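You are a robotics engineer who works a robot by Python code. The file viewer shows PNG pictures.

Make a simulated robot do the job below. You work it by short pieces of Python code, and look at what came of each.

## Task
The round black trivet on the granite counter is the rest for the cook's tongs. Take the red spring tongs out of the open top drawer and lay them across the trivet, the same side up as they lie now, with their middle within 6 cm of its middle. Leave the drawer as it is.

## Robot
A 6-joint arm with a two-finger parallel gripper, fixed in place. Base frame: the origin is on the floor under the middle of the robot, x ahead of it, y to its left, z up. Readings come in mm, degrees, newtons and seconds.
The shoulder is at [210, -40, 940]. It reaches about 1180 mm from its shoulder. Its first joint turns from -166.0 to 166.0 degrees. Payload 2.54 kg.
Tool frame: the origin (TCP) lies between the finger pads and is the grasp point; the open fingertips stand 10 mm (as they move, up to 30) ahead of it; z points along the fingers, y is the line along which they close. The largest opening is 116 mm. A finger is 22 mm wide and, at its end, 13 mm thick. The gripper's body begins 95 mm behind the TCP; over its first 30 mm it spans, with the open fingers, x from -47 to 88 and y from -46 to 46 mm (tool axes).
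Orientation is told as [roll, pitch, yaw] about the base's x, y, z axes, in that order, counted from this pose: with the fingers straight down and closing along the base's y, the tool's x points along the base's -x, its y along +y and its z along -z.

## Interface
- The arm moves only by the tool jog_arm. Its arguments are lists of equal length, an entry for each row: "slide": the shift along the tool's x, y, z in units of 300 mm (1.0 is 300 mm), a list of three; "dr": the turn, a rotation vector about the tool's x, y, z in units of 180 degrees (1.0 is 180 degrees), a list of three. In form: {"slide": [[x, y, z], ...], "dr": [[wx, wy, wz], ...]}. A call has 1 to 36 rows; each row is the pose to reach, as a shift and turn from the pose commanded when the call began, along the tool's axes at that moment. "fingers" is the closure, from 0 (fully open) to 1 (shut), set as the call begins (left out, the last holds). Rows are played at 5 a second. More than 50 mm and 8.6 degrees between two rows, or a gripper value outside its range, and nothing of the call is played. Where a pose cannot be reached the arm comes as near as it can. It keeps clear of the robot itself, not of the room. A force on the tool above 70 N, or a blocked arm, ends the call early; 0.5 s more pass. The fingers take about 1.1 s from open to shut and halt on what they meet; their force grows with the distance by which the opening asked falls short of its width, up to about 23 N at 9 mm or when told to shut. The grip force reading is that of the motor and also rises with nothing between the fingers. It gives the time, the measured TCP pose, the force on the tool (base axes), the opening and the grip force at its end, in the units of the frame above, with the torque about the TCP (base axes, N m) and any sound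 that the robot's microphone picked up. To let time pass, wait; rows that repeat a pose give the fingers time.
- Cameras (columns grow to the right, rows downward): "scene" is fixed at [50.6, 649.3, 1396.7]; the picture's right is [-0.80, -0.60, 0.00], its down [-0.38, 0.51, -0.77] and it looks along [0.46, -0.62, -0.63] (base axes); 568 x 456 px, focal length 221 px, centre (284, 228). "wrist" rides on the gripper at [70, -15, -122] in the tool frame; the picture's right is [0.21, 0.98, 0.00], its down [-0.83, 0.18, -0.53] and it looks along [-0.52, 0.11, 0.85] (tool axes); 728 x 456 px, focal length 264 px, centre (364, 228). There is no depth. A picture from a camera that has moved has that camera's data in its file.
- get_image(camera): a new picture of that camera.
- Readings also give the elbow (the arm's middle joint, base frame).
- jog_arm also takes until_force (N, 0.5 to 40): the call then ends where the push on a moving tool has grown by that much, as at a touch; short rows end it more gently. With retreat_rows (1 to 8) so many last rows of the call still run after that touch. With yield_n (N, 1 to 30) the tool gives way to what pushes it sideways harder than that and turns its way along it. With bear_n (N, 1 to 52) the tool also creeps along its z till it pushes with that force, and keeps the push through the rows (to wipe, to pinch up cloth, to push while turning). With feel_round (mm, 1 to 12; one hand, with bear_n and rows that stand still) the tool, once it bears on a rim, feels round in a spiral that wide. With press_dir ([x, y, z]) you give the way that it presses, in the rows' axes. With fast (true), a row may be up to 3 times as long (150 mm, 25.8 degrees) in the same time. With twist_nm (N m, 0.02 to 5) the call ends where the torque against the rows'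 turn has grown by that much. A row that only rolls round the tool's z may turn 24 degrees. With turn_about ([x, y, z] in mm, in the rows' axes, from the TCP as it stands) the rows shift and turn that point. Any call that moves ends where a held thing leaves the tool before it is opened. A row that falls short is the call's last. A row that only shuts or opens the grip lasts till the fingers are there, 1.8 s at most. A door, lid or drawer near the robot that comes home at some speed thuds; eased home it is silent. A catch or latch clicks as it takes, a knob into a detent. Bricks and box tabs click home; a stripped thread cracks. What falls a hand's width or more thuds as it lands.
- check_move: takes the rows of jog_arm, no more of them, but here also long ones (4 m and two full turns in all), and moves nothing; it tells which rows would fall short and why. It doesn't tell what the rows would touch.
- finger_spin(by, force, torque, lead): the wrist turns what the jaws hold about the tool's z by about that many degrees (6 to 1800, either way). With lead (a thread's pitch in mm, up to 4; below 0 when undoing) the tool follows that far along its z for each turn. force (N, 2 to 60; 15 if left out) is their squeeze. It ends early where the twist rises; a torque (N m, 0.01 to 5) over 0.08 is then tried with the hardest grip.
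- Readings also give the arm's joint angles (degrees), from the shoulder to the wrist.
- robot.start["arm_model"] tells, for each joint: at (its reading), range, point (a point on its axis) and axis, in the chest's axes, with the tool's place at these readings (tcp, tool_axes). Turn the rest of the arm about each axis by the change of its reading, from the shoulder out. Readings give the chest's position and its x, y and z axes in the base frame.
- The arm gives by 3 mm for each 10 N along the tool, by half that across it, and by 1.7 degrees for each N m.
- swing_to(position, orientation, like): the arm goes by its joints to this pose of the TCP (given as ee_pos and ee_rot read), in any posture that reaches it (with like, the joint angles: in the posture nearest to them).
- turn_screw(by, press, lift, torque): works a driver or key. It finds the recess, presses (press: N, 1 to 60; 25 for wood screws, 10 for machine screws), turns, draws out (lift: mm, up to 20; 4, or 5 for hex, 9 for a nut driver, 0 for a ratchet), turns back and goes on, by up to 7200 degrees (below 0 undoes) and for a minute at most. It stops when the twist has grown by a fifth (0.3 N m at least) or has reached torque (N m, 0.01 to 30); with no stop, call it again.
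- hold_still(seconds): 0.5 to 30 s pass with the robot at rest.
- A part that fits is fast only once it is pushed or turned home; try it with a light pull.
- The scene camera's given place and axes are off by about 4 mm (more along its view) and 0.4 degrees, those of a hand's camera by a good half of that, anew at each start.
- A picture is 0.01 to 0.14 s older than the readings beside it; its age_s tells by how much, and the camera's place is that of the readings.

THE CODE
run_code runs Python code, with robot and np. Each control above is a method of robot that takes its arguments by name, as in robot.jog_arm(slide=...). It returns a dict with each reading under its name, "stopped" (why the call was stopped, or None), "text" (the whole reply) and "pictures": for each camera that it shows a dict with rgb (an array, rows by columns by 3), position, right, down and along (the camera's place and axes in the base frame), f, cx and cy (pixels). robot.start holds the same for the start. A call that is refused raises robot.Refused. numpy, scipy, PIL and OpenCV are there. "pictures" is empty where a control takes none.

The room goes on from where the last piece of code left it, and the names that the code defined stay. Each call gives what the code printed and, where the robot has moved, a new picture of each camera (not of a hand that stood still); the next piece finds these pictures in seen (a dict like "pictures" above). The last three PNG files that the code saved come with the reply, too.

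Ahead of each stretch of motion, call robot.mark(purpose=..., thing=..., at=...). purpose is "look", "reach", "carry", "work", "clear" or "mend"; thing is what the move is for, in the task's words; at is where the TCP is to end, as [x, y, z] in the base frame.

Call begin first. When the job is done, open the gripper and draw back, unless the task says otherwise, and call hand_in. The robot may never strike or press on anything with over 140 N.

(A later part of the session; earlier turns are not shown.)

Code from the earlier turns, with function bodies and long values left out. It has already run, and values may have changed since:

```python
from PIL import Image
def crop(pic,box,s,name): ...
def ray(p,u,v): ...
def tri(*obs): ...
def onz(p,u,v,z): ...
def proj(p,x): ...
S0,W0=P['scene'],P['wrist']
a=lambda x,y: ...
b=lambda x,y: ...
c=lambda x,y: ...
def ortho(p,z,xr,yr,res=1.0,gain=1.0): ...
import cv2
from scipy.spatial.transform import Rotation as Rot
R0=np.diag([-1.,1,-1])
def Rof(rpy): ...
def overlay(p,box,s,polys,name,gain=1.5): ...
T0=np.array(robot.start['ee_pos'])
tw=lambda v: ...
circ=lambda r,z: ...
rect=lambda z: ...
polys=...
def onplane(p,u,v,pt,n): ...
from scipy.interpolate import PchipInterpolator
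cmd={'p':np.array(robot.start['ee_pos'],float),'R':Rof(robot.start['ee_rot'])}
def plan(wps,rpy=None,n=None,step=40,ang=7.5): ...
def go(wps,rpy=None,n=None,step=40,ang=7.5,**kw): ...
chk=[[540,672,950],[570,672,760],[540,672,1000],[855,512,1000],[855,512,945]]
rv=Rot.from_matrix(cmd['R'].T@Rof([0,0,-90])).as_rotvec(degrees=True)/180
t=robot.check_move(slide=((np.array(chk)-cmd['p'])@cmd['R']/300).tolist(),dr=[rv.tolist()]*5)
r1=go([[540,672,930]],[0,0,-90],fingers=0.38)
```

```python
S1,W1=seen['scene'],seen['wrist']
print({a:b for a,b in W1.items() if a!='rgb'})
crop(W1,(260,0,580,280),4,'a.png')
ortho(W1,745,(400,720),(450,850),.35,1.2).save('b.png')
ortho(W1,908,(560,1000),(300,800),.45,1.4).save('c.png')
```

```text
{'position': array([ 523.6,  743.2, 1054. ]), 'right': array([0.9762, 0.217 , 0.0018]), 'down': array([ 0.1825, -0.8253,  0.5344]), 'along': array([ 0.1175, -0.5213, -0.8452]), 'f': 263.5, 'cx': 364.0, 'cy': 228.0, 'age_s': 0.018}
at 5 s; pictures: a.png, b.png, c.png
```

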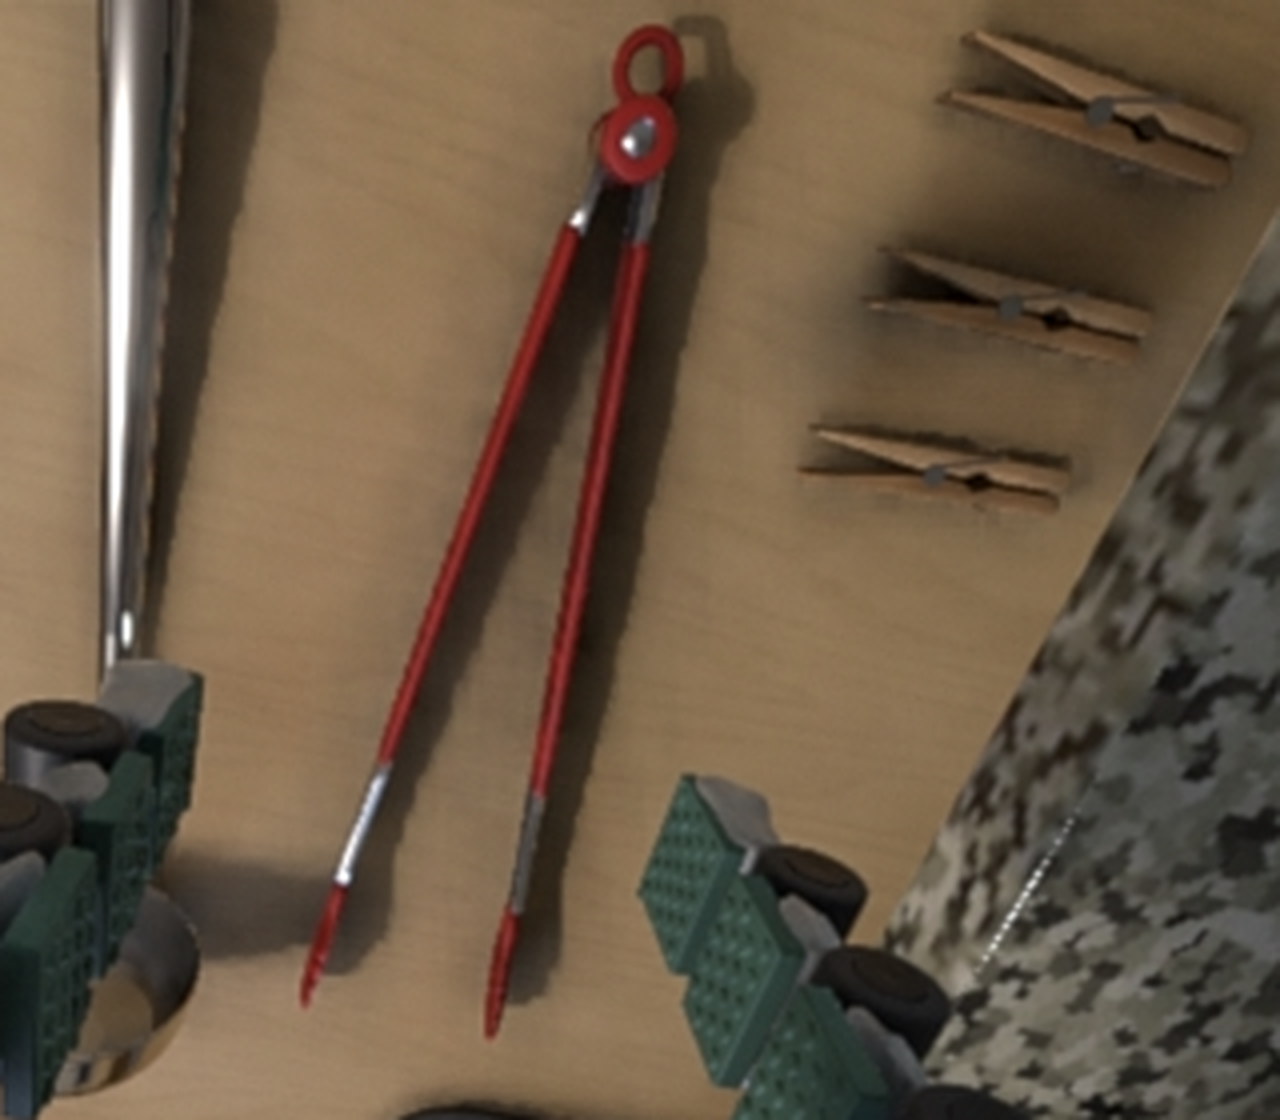

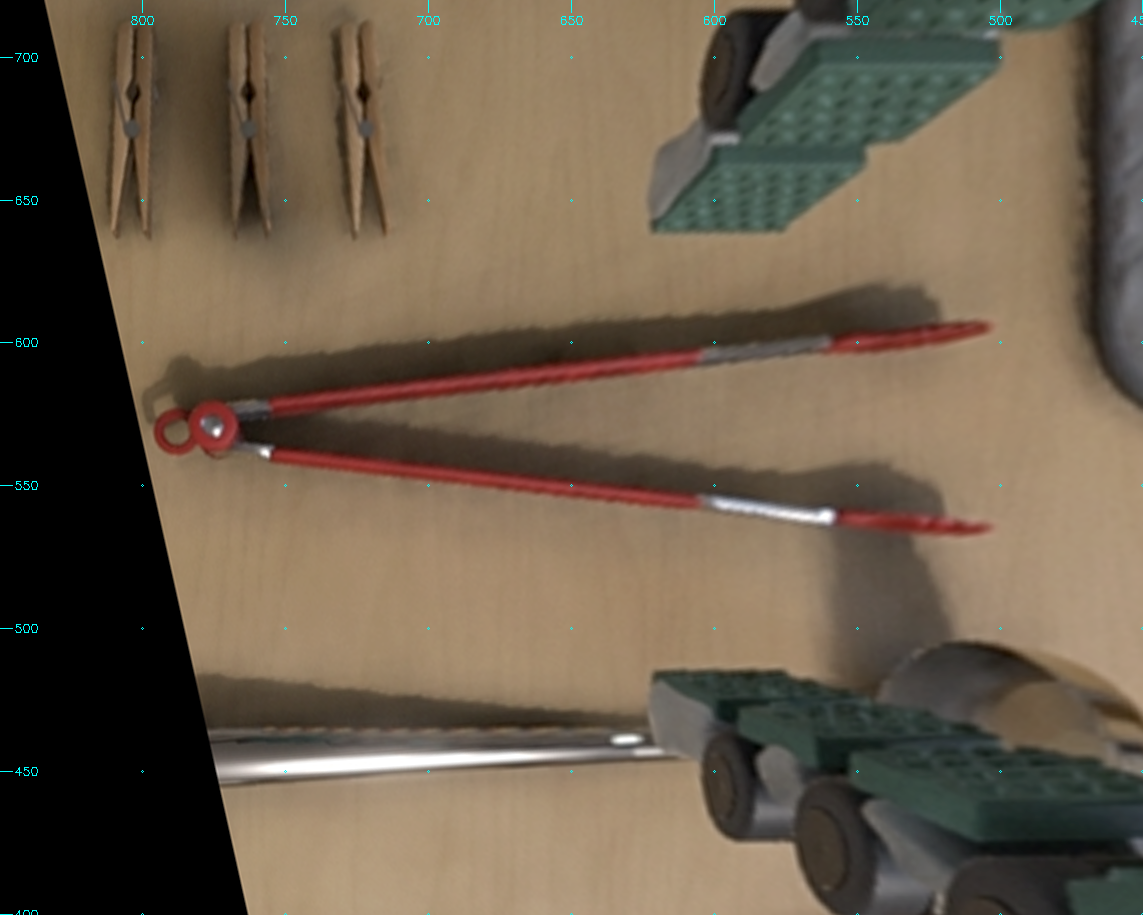

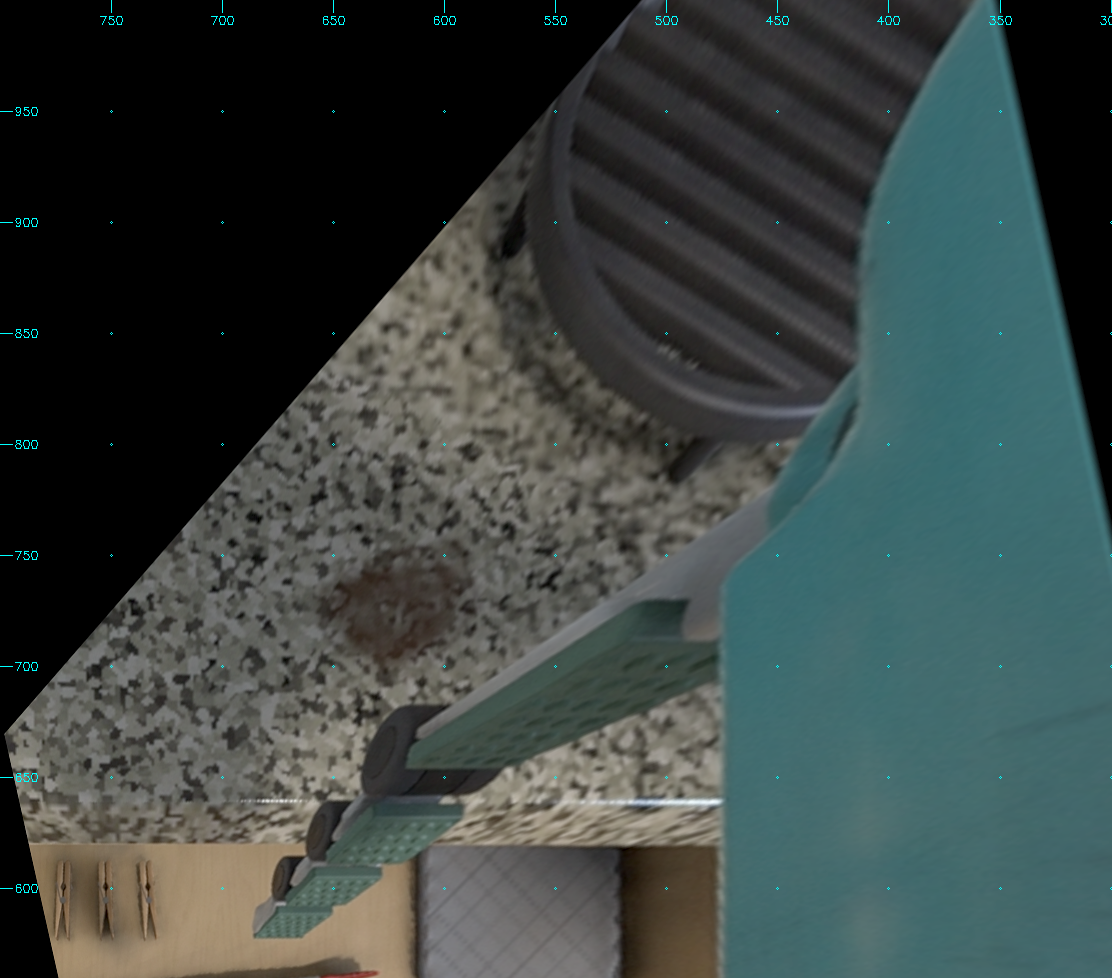

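```python
from scipy.optimize import least_squares
A_=lambda x,y:('S',40+x/6,270+y/6)
B_=lambda x,y:('W0',330+x/6,200+y/6)
C_=lambda x,y:('S',x/5,130+y/5)
D_=lambda x,y:('W1',260+x/4,y/4)
O1=lambda x,y,z:('W1',*proj(W1,[x,y,z]))
OS=lambda x,y,z:('S',*proj(S0,[x,y,z]))
feat={
'far tip':[A_(820,158),B_(166,462),D_(491,1037)],
'near tip':[A_(893,222),B_(202,335),D_(304,1005)],
'far head base':[A_(733,236),B_(298,472),D_(515,910)],
'near head base':[A_(797,292),B_(333,368),D_(342,882)],
'far grip':[A_(655,305),B_(408,485),D_(538,793)],
'near grip':[A_(708,362),B_(443,398),D_(385,762)],
'near grip end':[A_(372,595),B_(765,482),D_(574,230)],
'far grip end':[A_(355,572),B_(755,510),D_(634,243)],
'pivot':[A_(288,615),B_(812,536),D_(638,137)],
'ring':[A_(275,660),B_(830,505),D_(648,68)],
'peg1':[A_(350,388),B_(592,645),D_(934,475)],
'peg2':[A_(252,450),B_(675,655),D_(1010,307)],
'peg3':[A_(150,528),B_(757,667),D_(1100,112)],
'stain':[C_(492,697),('W0',180+866/4,230+577/4),O1(727,622,908)],
'foot':[OS(769,517,912),O1(787,496,908)],
'h1':[('S',150+585/5,210+755/5),('W0',170+672/3,70+130/3)],
'h2':[('S',150+386/5,210+1030/5),('W0',170+912/3,70+185/3)],
}
cams={'S':(S0,None),'W0':(W0,robot.start),'W1':(W1,r1)}
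def adj(name,q):
    p,r=cams[name];o=dict(p)
    if r is None: dt=q[0:3];Rr=Rot.from_rotvec(q[3:6],degrees=True).as_matrix()
    else:
        Rt=Rof(r['ee_rot']);dt=Rt@q[6:9];Rr=Rot.from_rotvec(Rt@q[9:12],degrees=True).as_matrix()
    o['position']=p['position']+dt
    for k in('right','down','along'):o[k]=Rr@p[k]
    return o
sig=np.array([4,4,4,.4,.4,.4,2.3,2.3,2.3,.25,.25,.25])
def BA(feat,pr=True):
    names=list(feat);X0=np.array([tri(*[(cams[c][0],u,v) for c,u,v in feat[n]])[0] for n in names])
    def res(x):
        q=x[:12];X=x[12:].reshape(-1,3);C={k:adj(k,q) for k in cams};o=list(q/sig)
        for n,Xi in zip(names,X):
            for c,u,v in feat[n]: o+=list((proj(C[c],Xi)-[u,v])/.5)
        return np.array(o)
    s=least_squares(res,np.r_[np.zeros(12),X0.ravel()],loss='soft_l1')
    q=s.x[:12];X=s.x[12:].reshape(-1,3);C={k:adj(k,q) for k in cams}
    print(q.round(2),s.cost)
    for n,Xi,x0 in zip(names,X,X0): print(n,Xi.round(1),x0,[(proj(C[c],Xi)-[u,v]).round(1).tolist() for c,u,v in feat[n]])
    return q,C,dict(zip(names,X))
q,C,X=BA(feat)
T1=np.array(r1['ee_pos']);R1=Rof(r1['ee_rot'])
for cam in (W1,C['W1']):
  for x,y,s in [(201,674,-1),(190,808,-1),(684,776,1),(638,892,1)]:
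    print((R1.T@(onplane(cam,260+x/4,y/4,T1+R1@[0,s*35.95,0],R1[:,1])-T1)).round(1))
crop(S1,(0,230,160,370),7,'a.png')
```

```text
[ 2.68 -3.16  1.55 -0.52 -0.02 -0.06 -0.71 -3.27  0.48  0.07 -0.25  0.17] 17.611835003423693
far tip [598.7 510.  754.6] [599.6 516.  750.7] [[-0.1, -0.4], [-0.3, 0.4], [-0.2, -0.4]]
near tip [530.2 510.4 755.7] [531.3 515.8 751.6] [[-0.1, -0.1], [-0.3, 0.2], [-0.1, -0.2]]
far head base [593.2 564.3 754. ] [594.1 570.4 749.8] [[0.2, -0.6], [-0.1, 0.4], [-0.1, -0.4]]
near head base [534.5 563.5 756.3] [535.6 569.1 752.3] [[-0.0, -0.0], [-0.1, 0.1], [-0.1, -0.1]]
far grip [588.2 608.9 756.1] [589.1 615.2 751.6] [[0.0, -0.9], [-0.3, 0.2], [-0.2, -0.4]]
near grip [539.6 608.9 756.5] [540.3 615.  751.5] [[-0.3, -1.0], [-0.3, -0.0], [-0.2, -0.3]]
near grip end [556.7 752.2 753.8] [558.9 759.  747.7] [[-0.6, 0.5], [-0.1, -0.0], [-0.0, 0.2]]
far grip end [571.2 752.8 755.6] [573.3 759.6 749.6] [[-0.7, 0.6], [-0.3, 0.1], [-0.1, 0.2]]
pivot [563.  770.9 772.6] [566.3 778.6 765. ] [[0.1, -0.6], [0.6, -0.5], [0.1, -0.0]]
ring [564.2 785.3 751.9] [567.3 793.4 744.3] [[-0.0, -0.1], [0.1, -0.1], [0.0, 0.0]]
peg1 [669.  719.9 748.8] [672.3 726.8 743.3] [[0.1, -0.2], [0.3, -0.2], [0.1, 0.0]]
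peg2 [669.7 760.4 747.7] [674.4 767.4 741.7] [[0.4, 1.0], [0.5, 0.1], [0.1, 0.2]]
peg3 [670.9 801.  745.8] [677.2 809.5 737.2] [[0.0, 0.6], [0.5, -0.0], [0.1, 0.2]]
stain [714.3 625.4 914.3] [712.  631.5 915. ] [[0.5, 0.3], [0.2, -0.1], [0.1, 0.1]]
foot [766.  509.8 917.7] [761.  518.9 919.9] [[0.2, 0.3], [0.1, 0.0]]
h1 [217.  491.6 794.4] [216.6 497.6 781.1] [[0.1, 0.0], [0.0, 0.0]]
h2 [216.2 623.5 794.3] [214.7 631.8 785.2] [[-0.0, -0.0], [-0.0, -0.0]]
[  5.4 -36.   41.7]
[-22.1 -36.   47.4]
[16.2 36.  13.4]
[-3.7 36.  13.8]
[ 15.  -36.   14.3]
[ -7.6 -36.   18.3]
[10.8 36.  23.5]
[-10.6  35.9  24. ]
at 5 s; pictures: a.png
```

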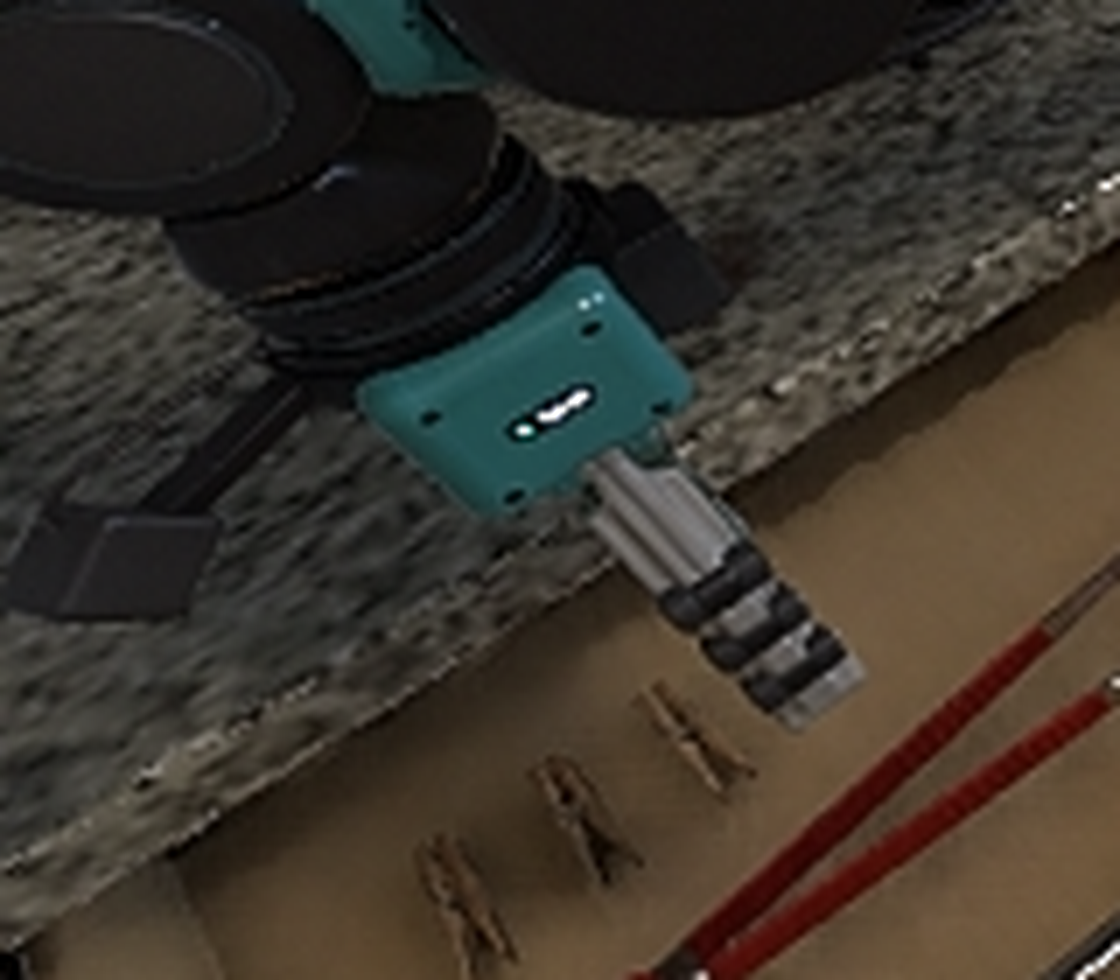

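```python
def tile(items,name,s=12,h=22):
    ims=[]
    for p,u,v in items:
        im=Image.fromarray(np.asarray(p['rgb']).astype('uint8')).crop((u-h,v-h,u+h,v+h)).resize((2*h*s,2*h*s),Image.BICUBIC)
        ims.append((255*(np.array(im)/255.)**(1/1.4)).astype('uint8'))
    Image.fromarray(np.hstack(ims)).save(name)
tile([(W0,255,190),(W0,475,230)],'a.png',10,30)
tile([(W1,300,190),(W1,435,212)],'b.png',10,30)
tile([(S0,243,283),(S0,290,238),(S1,115,325)],'c.png',15,15)
```

```text
at 5 s; pictures: a.png, b.png, c.png
```

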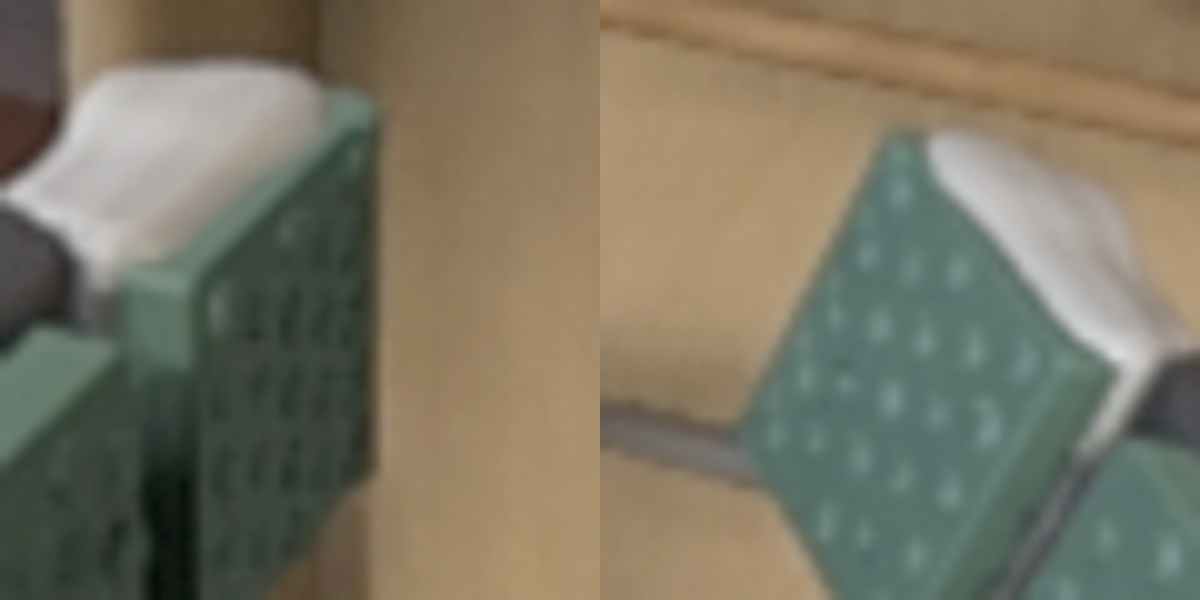

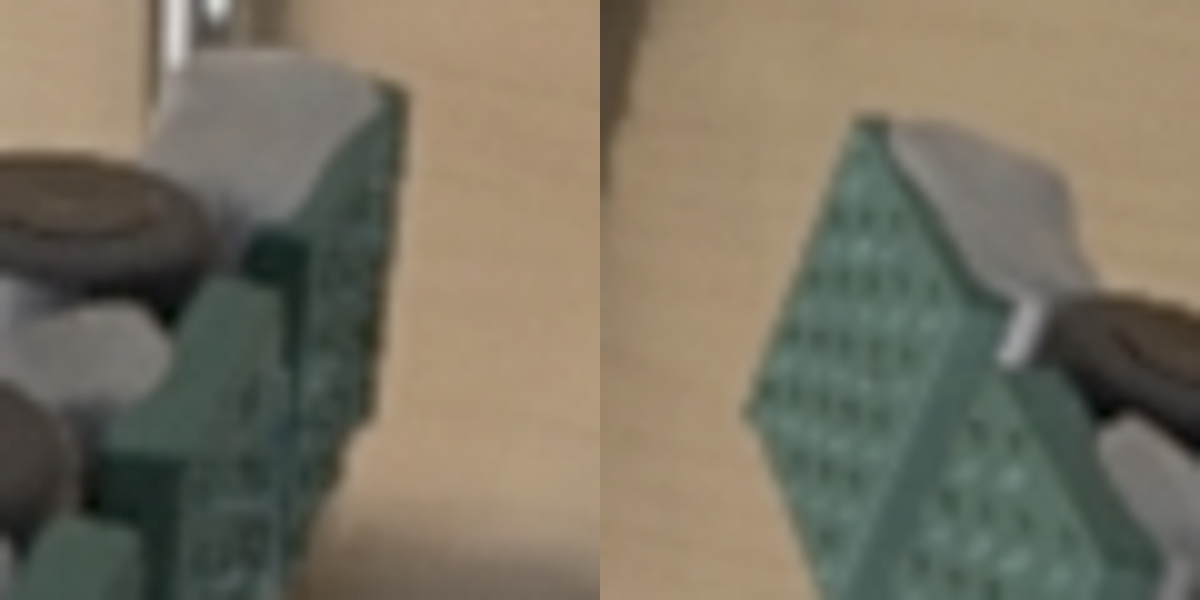

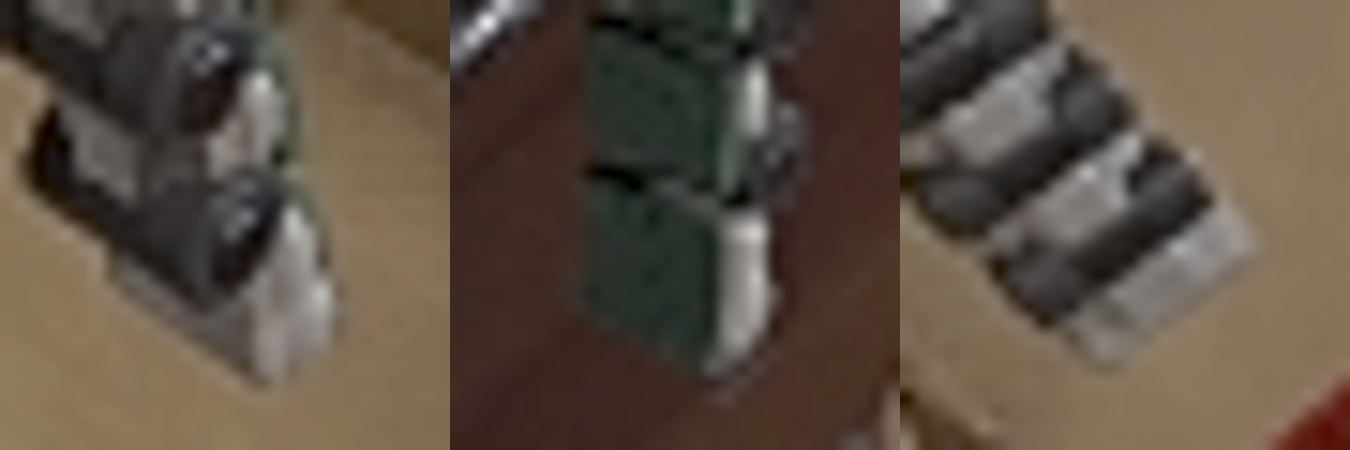

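```python
tipobs=[('W0',0,(1,-1),225+37.8,160+9.8),('W0',0,(-1,-1),225+37.6,160+47.5),('W0',0,(1,1),445+28.6,200+12.8),('W0',0,(-1,1),445+13.8,200+43.5),
('W1',1,(1,-1),270+40.8,160+8.8),('W1',1,(-1,-1),270+37.6,160+41.5),('W1',1,(1,1),405+25.8,182+11.6),('W1',1,(-1,1),405+14.3,182+41.2),
('S',0,(1,-1),275+(700-450)/15,223+372/15),('S',0,(-1,-1),275+(580-450)/15,223+308/15)]
poses=[robot.start,r1]
def BA2(feat,tipobs,poses):
    names=list(feat);X0=np.array([tri(*[(cams[c][0],u,v) for c,u,v in feat[n]])[0] for n in names]);m=len(poses)
    def parts(x):
        q=x[:12];return q,x[12:12+m],x[12+m:].reshape(-1,3),{k:adj(k,q) for k in cams}
    def tipres(zt,C):
        return [proj(C[c],np.array(poses[i]['ee_pos'])+Rof(poses[i]['ee_rot'])@[11*s[0],s[1]*poses[i]['width']/2,zt[i]])-[u,v] for c,i,s,u,v in tipobs]
    def res(x):
        q,zt,X,C=parts(x);o=list(q/sig)+[(zt[0]-10)/1.]
        for n,Xi in zip(names,X):
            for c,u,v in feat[n]: o+=list((proj(C[c],Xi)-[u,v])/.5)
        for e in tipres(zt,C): o+=list(e/.7)
        return np.array(o)
    s=least_squares(res,np.r_[np.zeros(12),[15]*m,X0.ravel()],loss='soft_l1')
    q,zt,X,C=parts(s.x);sd=np.sqrt(np.diag(np.linalg.pinv(s.jac.T@s.jac)))
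    print(q.round(2),zt.round(1),s.cost);print(np.round(tipres(zt,C),1).tolist())
    for n,Xi,e in zip(names,X,sd[12+m:].reshape(-1,3)): print(n,Xi.round(1),e.round(1),[(proj(C[c],Xi)-[u,v]).round(1).tolist() for c,u,v in feat[n]])
    return q,C,dict(zip(names,X))
q,C,X=BA2(feat,tipobs,poses)
for z in (910,914,918):
    print(z,onz(C['W1'],*proj(W1,[639.5,680,908]),z),onz(C['W0'],180+390/4,230+417/4,z),onz(C['S'],*proj(S0,[626,700,912]),z))
ortho(C['S'],936,(700,1000),(350,680),.5,1.8).save('a.png')
ortho(C['W1'],936,(700,1000),(350,680),.5,1.8).save('b.png')
```

```text
[ 0.06 -2.77 -2.28 -0.49 -0.3  -0.19 -2.02 -3.57  0.45  0.12 -0.17  0.11] [ 9.8 22.7] 35.59029836689706
[[-0.6, 0.9], [-0.8, 0.1], [-2.5, -0.3], [-3.0, -0.0], [2.1, -0.5], [1.4, 0.6], [1.8, -0.7], [1.4, 0.3], [1.2, 0.5], [-0.0, 0.1]]
far tip [598.3 509.6 754.7] [1.  1.2 2.3] [[-0.1, -0.5], [-0.3, 0.3], [-0.2, -0.4]]
near tip [529.9 510.  755.9] [0.8 1.  2. ] [[-0.1, -0.3], [-0.2, 0.1], [-0.1, -0.2]]
far head base [592.7 563.8 754.1] [0.9 1.  2.3] [[0.1, -0.7], [-0.1, 0.3], [-0.1, -0.4]]
near head base [534.1 563.  756.5] [0.7 0.8 2. ] [[-0.0, -0.2], [-0.1, 0.1], [-0.1, -0.1]]
far grip [587.7 608.3 756.3] [0.9 0.9 2.3] [[0.0, -1.0], [-0.3, 0.2], [-0.2, -0.4]]
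near grip [539.2 608.3 756.7] [0.7 0.8 2.1] [[-0.3, -1.2], [-0.3, -0.0], [-0.2, -0.3]]
near grip end [556.1 751.4 753.9] [0.8 0.7 2.6] [[-0.5, 0.6], [-0.0, -0.0], [-0.0, 0.2]]
far grip end [570.6 752.  755.7] [0.9 0.7 2.8] [[-0.6, 0.6], [-0.3, 0.1], [-0.1, 0.2]]
pivot [562.4 770.  772.8] [0.9 0.8 2.9] [[0.2, -0.6], [0.7, -0.4], [0.1, -0.0]]
ring [563.6 784.5 752.2] [0.9 0.8 2.6] [[0.0, -0.0], [0.2, -0.1], [0.0, 0.0]]
peg1 [668.4 719.3 748.9] [1.6 0.7 3.1] [[0.1, -0.1], [0.3, -0.2], [0.1, 0.0]]
peg2 [669.2 759.7 747.4] [1.9 0.8 3.7] [[0.4, 1.3], [0.5, 0.1], [0.1, 0.2]]
peg3 [670.4 800.3 745.5] [2.1 1.2 4. ] [[0.1, 0.9], [0.5, 0.0], [0.1, 0.3]]
stain [713.5 624.8 914.3] [1.4 1.1 1.6] [[0.3, 0.3], [0.1, -0.1], [0.1, 0.1]]
foot [766.2 508.7 916.9] [2.7 2.4 2. ] [[0.2, 0.2], [0.0, 0.0]]
h1 [218.  491.6 789.5] [1.1 1.  4.8] [[-0.2, -0.0], [-0.0, -0.1]]
h2 [216.8 623.9 791.6] [1.  1.5 4. ] [[-0.2, -0.1], [-0.0, -0.2]]
910 [633.6 678.4 910. ] [634.6 362.5 910. ] [631.5 691.4 910. ]
914 [630.4 680.2 914. ] [628.7 363.4 914. ] [626.7 691.  914. ]
918 [627.2 681.9 918. ] [622.8 364.2 918. ] [621.9 690.6 918. ]
at 5 s; pictures: a.png, b.png
```

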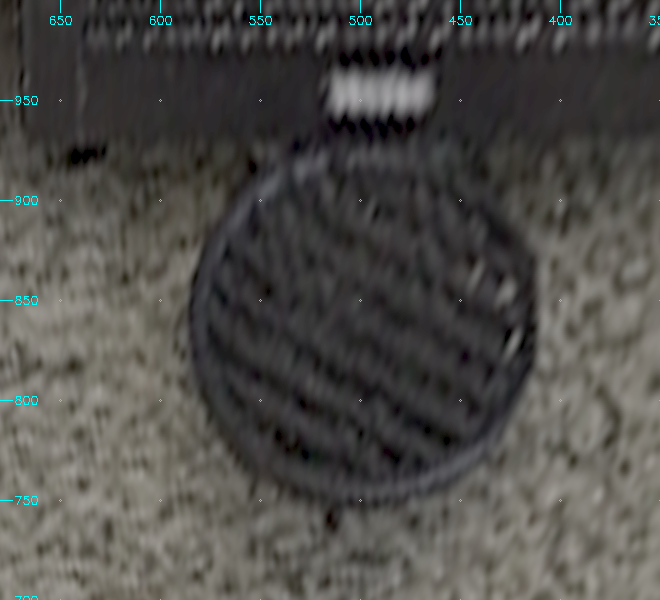

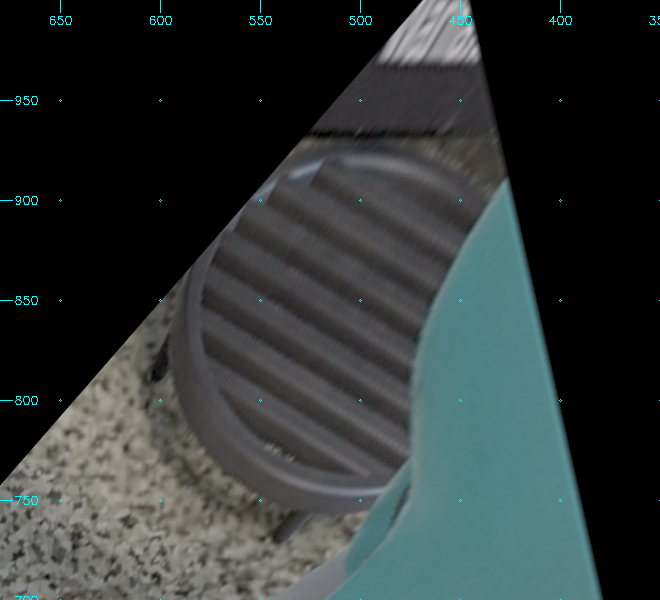

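```python
robot.mark(purpose='reach',thing='red spring tongs',at=[564,662,773])
r2=go([[548,666,855],[564,662,805],[564,662,773]],step=22)
S2,W2=r2['pictures'].get('scene'),r2['pictures'].get('wrist')
```

```text
clock: 6.9
ee_pos: [561.9, 664.0, 774.9]
ee_rot: [0.1, 0.0, -89.8]
force: [-0.9, 0.4, -0.2]
ft_torque: [-0.01, 0.03, 0.0]
width: 71.9
grip_force: 0.1
joint angles: [-63.4, 50.7, 0.0, 120.5, -0.1, 89.9, 153.2]
elbow: [364.8, 267.6, 1218.8]
joints allow a turn about the tool's z of: [10.0, -320.0]
chest position: [210.3, 2.1, 938.9]
chest axes: [[1.0, 0.0, -0.0008], [0.0, 1.0, -0.002], [0.0008, 0.002, 1.0]]
at 7 s; pictures: scene, wrist
```

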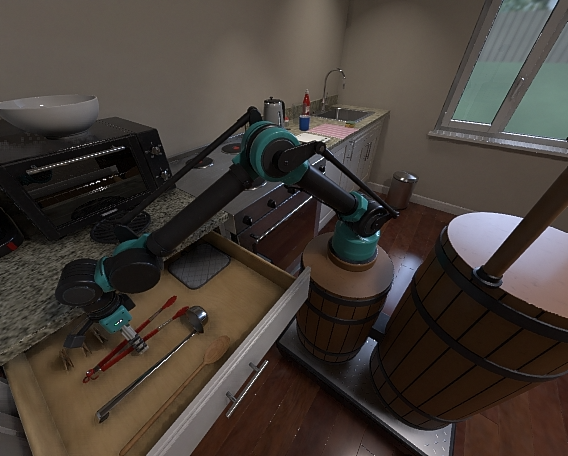

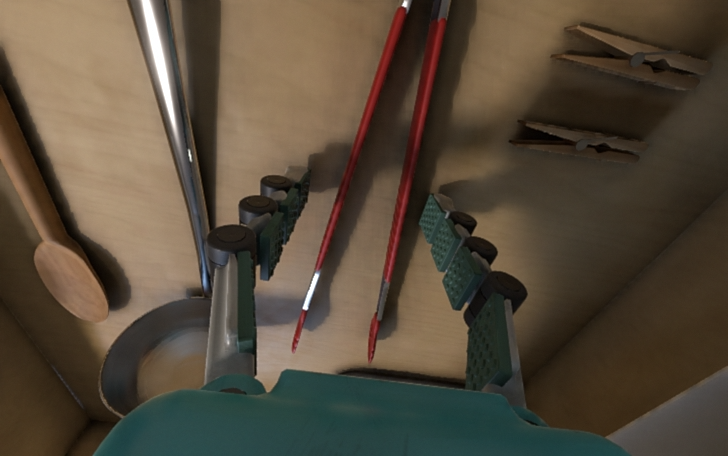

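```python
S2,W2=seen['scene'],seen['wrist']
cams['W2']=(W2,r2);C['W2']=adj('W2',q)
crop(W2,(260,140,500,380),5,'a.png')
crop(W2,(380,0,720,180),4,'b.png')
crop(S2,(70,290,210,400),8,'c.png')
```

```text
at 7 s; pictures: a.png, b.png, c.png
```

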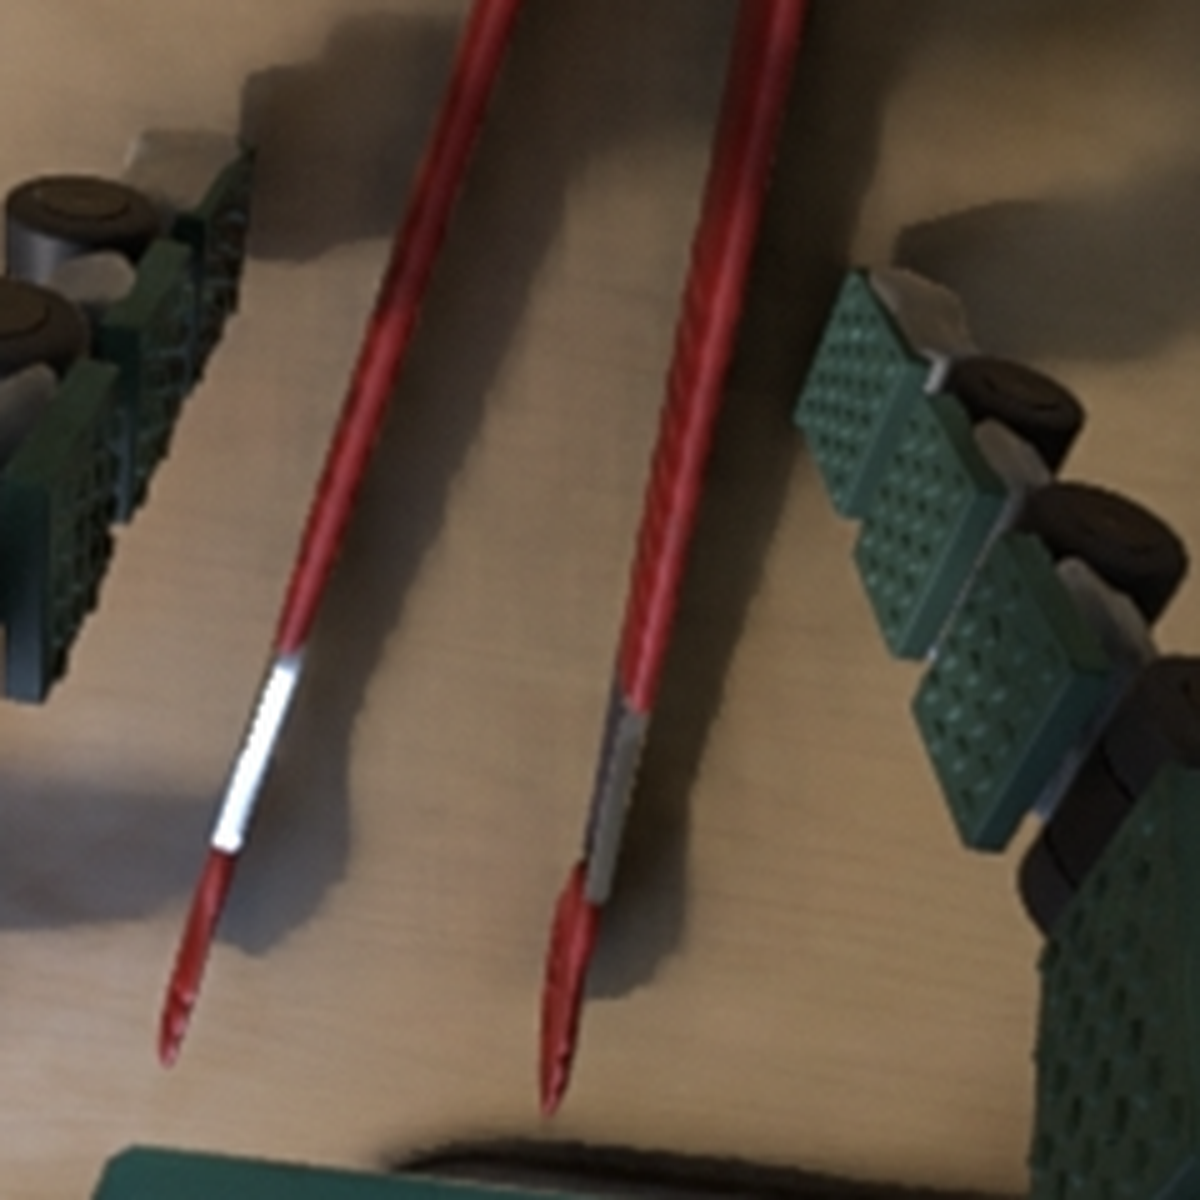

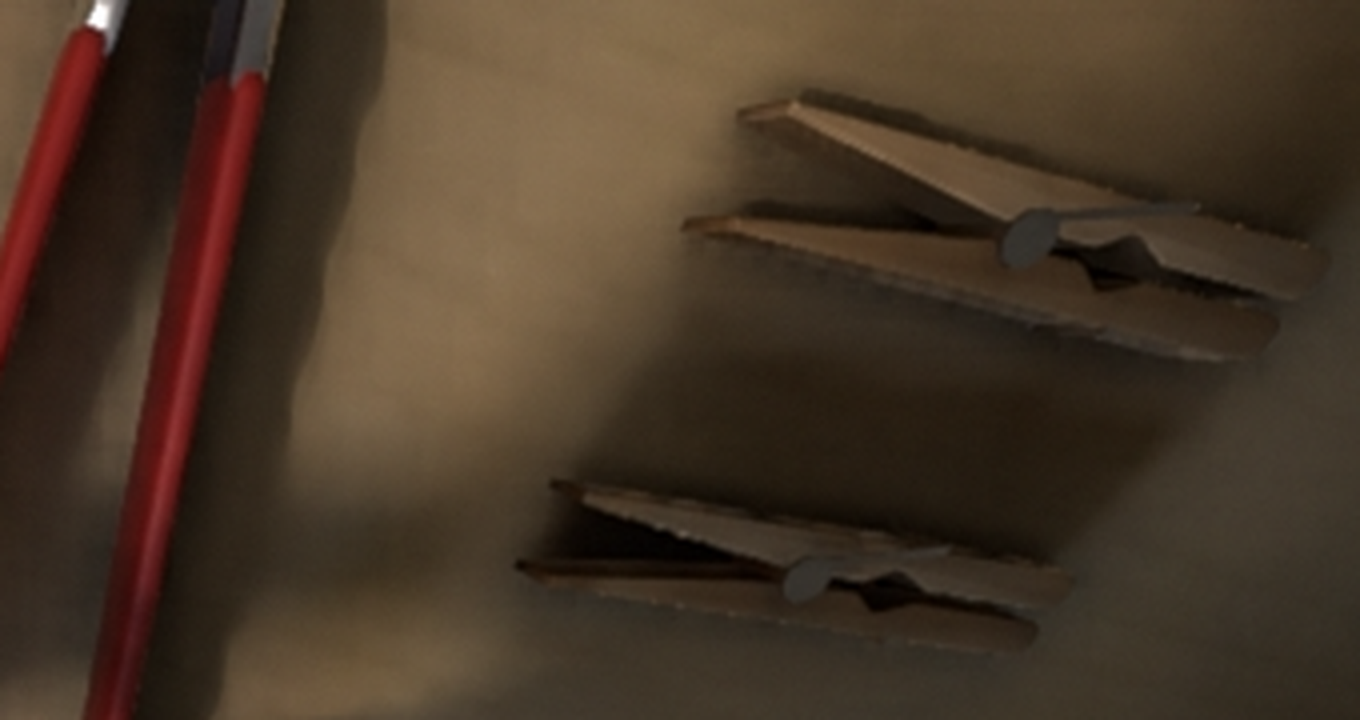

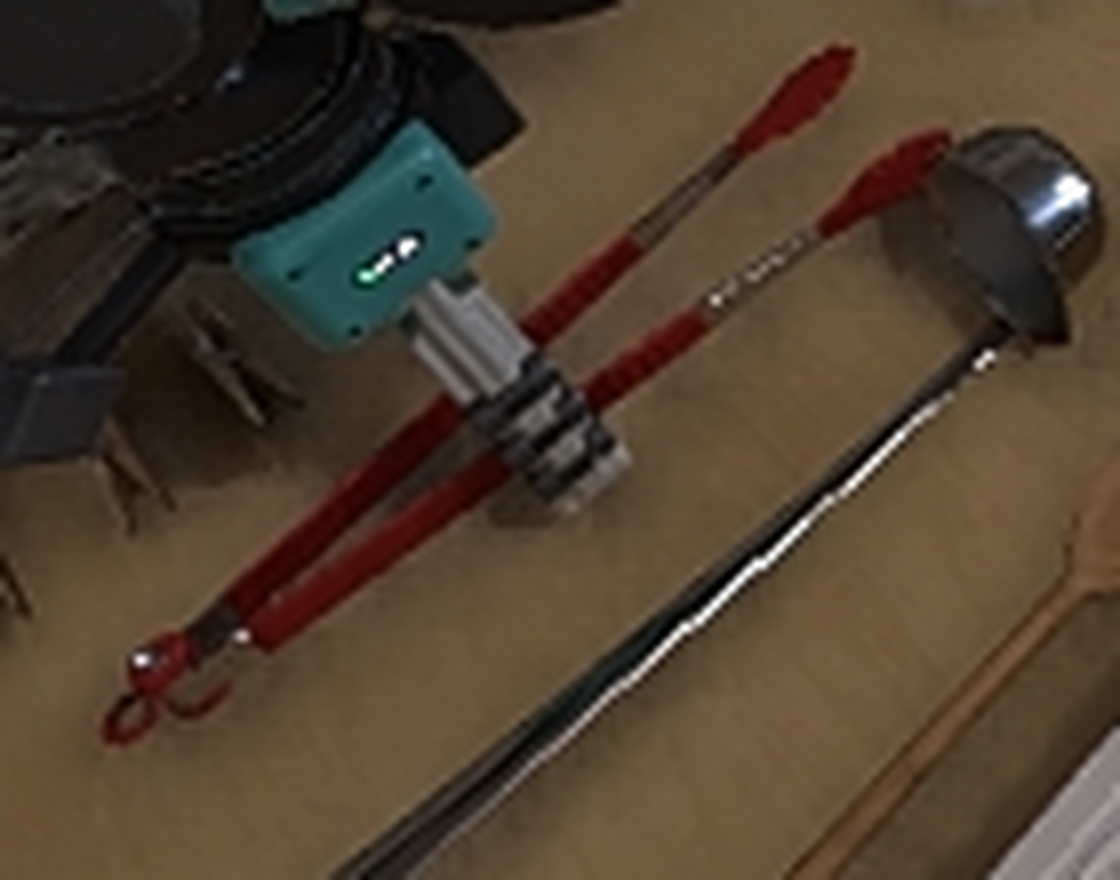

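```python
e=lambda x,y:(C['W2'],260+x/5,140+y/5)
g=lambda x,y:(C['W2'],380+x/4,y/4)
d=lambda x,y:(C['W1'],260+x/4,y/4)
for n,o1,o2 in [('peg1 coil',d(934,475),g(806,579)),('peg2 coil',d(1010,307),g(1029,238)),('peg1 foot',d(799,469),g(517,566)),('peg1 foot b',d(810,429),g(552,484)),('peg2 foot',d(864,303),g(683,226)),('far tip',d(491,1037),e(549,1114)),('near tip',d(304,1005),e(166,1066)),('far grip top',d(540,797),e(640,712)),('near grip top',d(385,764),e(291,655)),('far end top',d(637,243),g(252,73)),('near end top',d(573,228),g(90,30))]:
    print(n,*tri(o1,o2))
print('far grip bottom',onplane(*e(618,675),[586,0,0],[1,0,0]),onplane(*g(203,82),[569,0,0],[1,0,0]))
```

```text
peg1 coil [669.7 719.3 746.1] [0.2, 0.2]
peg2 coil [669.1 760.2 746.9] [0.3, 0.3]
peg1 foot [639.1 710.6 729.4] [0.4, 0.4]
peg1 foot b [637.6 721.9 730.3] [0.3, 0.3]
peg2 foot [639.  754.3 729. ] [1.0, 1.0]
far tip [595.6 517.2 765.4] [0.5, 0.5]
near tip [529.5 517.3 765.7] [0.3, 0.3]
far grip top [587.3 608.8 761.5] [0.6, 0.6]
near grip top [538.6 610.7 763.9] [0.5, 0.5]
far end top [569.3 751.9 766.4] [0.2, 0.2]
near end top [553.1 751.1 771.5] [0.6, 0.6]
far grip bottom [586.         602.69435315 747.72929099] [569.         753.91151707 741.27793946]
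at 7 s; pictures: none, as the robot has not moved
```

```python
robot.mark(purpose='reach',thing='red spring tongs',at=[565,662,769])
r3=go([[565,662,769]],n=6,fingers=1.0)
```

```text
clock: 9.1
ee_pos: [563.5, 663.3, 773.7]
ee_rot: [-0.1, -0.2, -89.9]
force: [-2.6, -1.0, 7.3]
ft_torque: [0.05, 0.07, -0.04]
width: 12.6
grip_force: 21.4
joint angles: [-63.3, 50.9, 0.0, 120.5, -0.1, 90.1, 153.2]
elbow: [363.1, 269.8, 1222.0]
joints allow a turn about the tool's z of: [10.0, -320.0]
chest position: [210.1, 1.8, 939.0]
chest axes: [[1.0, 0.0, -0.0005], [0.0, 1.0, -0.0015], [0.0005, 0.0015, 1.0]]
at 9 s; pictures: scene, wrist
```

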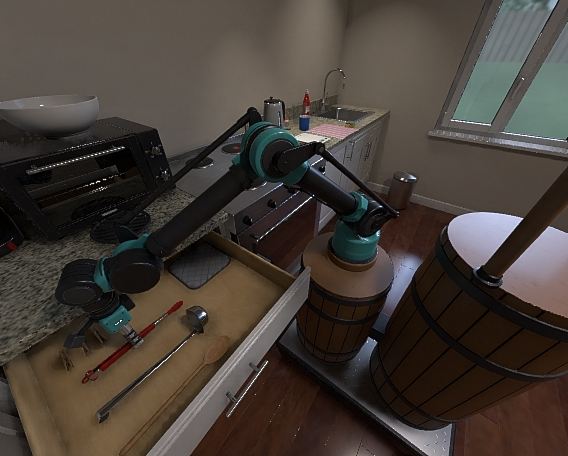

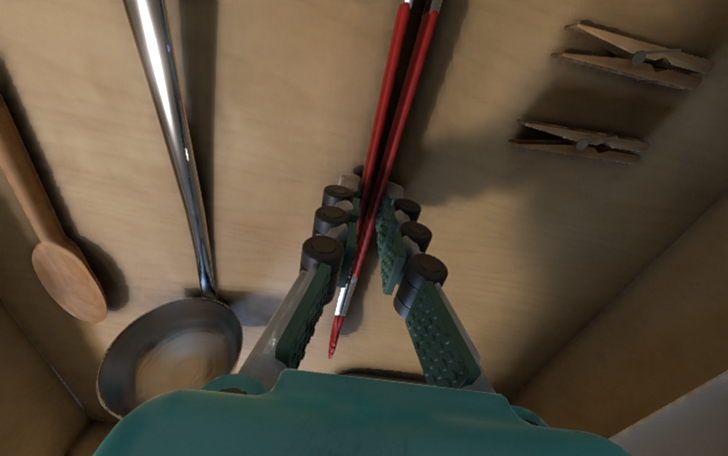

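```python
cs=lambda x,y:(C['S'],x/5,80+y/5)
for xf in (930,945):
    pb=onplane(*cs(170,433),[xf,0,0],[1,0,0]);pb2=onplane(*cs(566,332),[xf,0,0],[1,0,0])
    print(xf,'posts',pb.round(),pb2.round(),'handle',onz(*cs(135,460),pb[2]),onz(*cs(622,338),pb2[2]),'top',onplane(*cs(780,248),[xf,0,0],[1,0,0]).round(),'bottom',onplane(*cs(880,540),[xf,0,0],[1,0,0]).round())
    zt=onplane(*cs(780,248),[xf,0,0],[1,0,0])[2]
    print(' bowl foot',onz(*cs(290,280),zt))
wp=[[563,662,810],[552,660,900],[566,650,990],[670,592,1025],[790,528,1015],[830,510,998]]
print(plan(wp,step=34)[1].round())
crop(seen['wrist'],(300,120,460,370),4,'a.png')
```

```text
930 posts [ 930.  590. 1150.] [ 930.  392. 1151.] handle [ 900.1  610.3 1150.5] [ 888.9  375.7 1151.4] top [ 930.  239. 1171.] bottom [930. 239. 933.]
 bowl foot [1119.   476.9 1170.9]
945 posts [ 945.  589. 1146.] [ 945.  388. 1147.] handle [ 914.6  609.6 1146.3] [ 903.2  371.1 1147.2] top [ 945.  233. 1167.] bottom [945. 232. 926.]
 bowl foot [1137.2  474.  1167.1]
[[ 565.  662.  771.]
 [ 565.  662.  778.]
 [ 564.  662.  789.]
 [ 563.  662.  805.]
 [ 561.  662.  825.]
 [ 558.  662.  850.]
 [ 553.  661.  878.]
 [ 552.  660.  906.]
 [ 554.  658.  938.]
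 [ 559.  654.  969.]
 [ 566.  650.  990.]
 [ 579.  642. 1002.]
 [ 603.  629. 1013.]
 [ 631.  613. 1020.]
 [ 660.  598. 1025.]
 [ 685.  584. 1025.]
 [ 710.  570. 1024.]
 [ 735.  556. 1022.]
 [ 760.  543. 1019.]
 [ 782.  532. 1016.]
 [ 799.  524. 1013.]
 [ 813.  517. 1007.]
 [ 822.  513. 1002.]
 [ 828.  511.  999.]
 [ 830.  510.  998.]]
at 9 s; pictures: a.png
```

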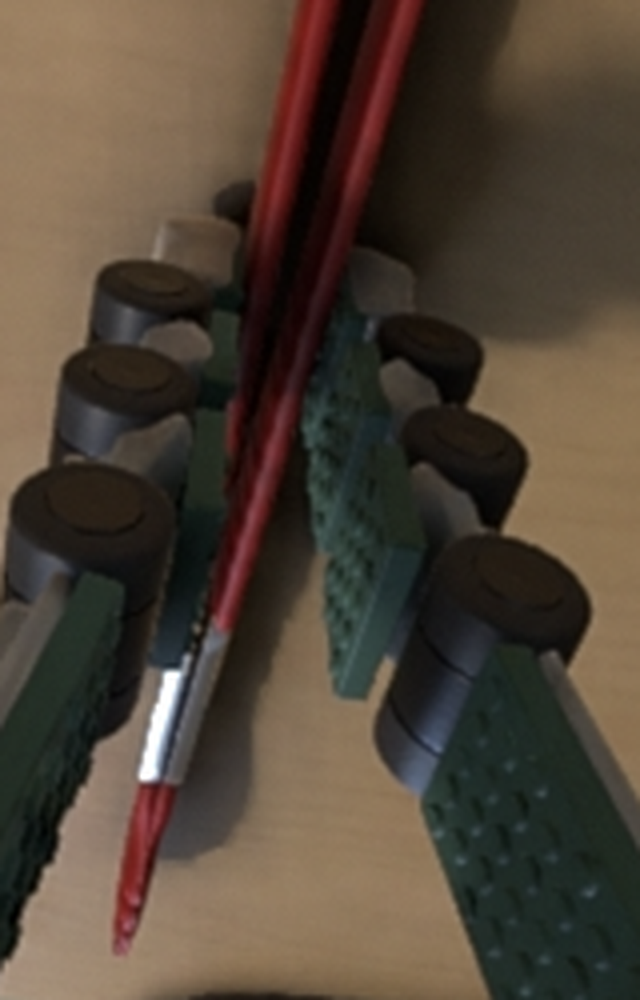

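```python
robot.mark(purpose='carry',thing='red spring tongs',at=[822,510,1000])
wp=[[563,662,810],[552,660,900],[566,650,990],[670,592,1025],[785,528,1016],[822,510,1000]]
r4=go(wp,step=34)
```

```text
clock: 14.4
ee_pos: [821.7, 511.7, 1000.8]
ee_rot: [0.0, -0.1, -89.9]
force: [-0.5, -0.1, -1.8]
ft_torque: [0.05, 0.03, -0.03]
width: 12.6
grip_force: 21.6
joint angles: [-42.0, 47.1, 0.0, 89.2, -0.1, 89.8, 131.9]
elbow: [452.0, 180.0, 1244.2]
joints allow a turn about the tool's z of: [40.0, -300.0]
chest position: [210.5, 1.7, 938.9]
chest axes: [[1.0, 0.0, -0.001], [0.0, 1.0, -0.0014], [0.001, 0.0014, 1.0]]
at 14 s; pictures: scene, wrist
```

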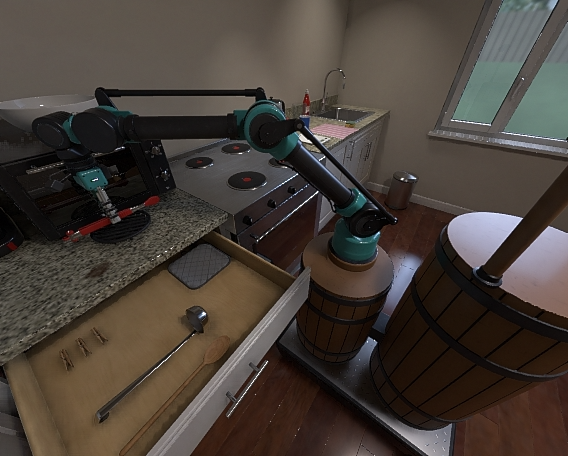

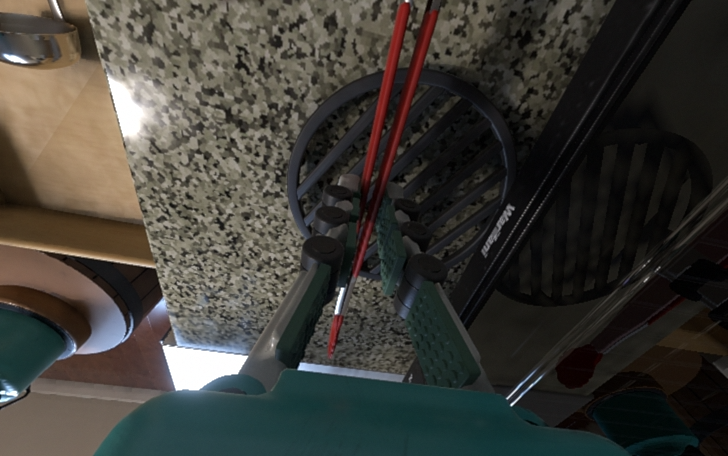

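```python
S4,W4=seen['scene'],seen['wrist']
cams['W4']=(W4,r4);C['W4']=adj('W4',q)
ortho(C['W4'],933,(700,1000),(330,680),.35,1.8).save('a.png')
ortho(C['W1'],933,(700,1000),(330,680),.35,1.8).save('b.png')
overlay(S4,(0,80,200,270),5,[],'c.png',1.8)
```

```text
at 14 s; pictures: a.png, b.png, c.png
```

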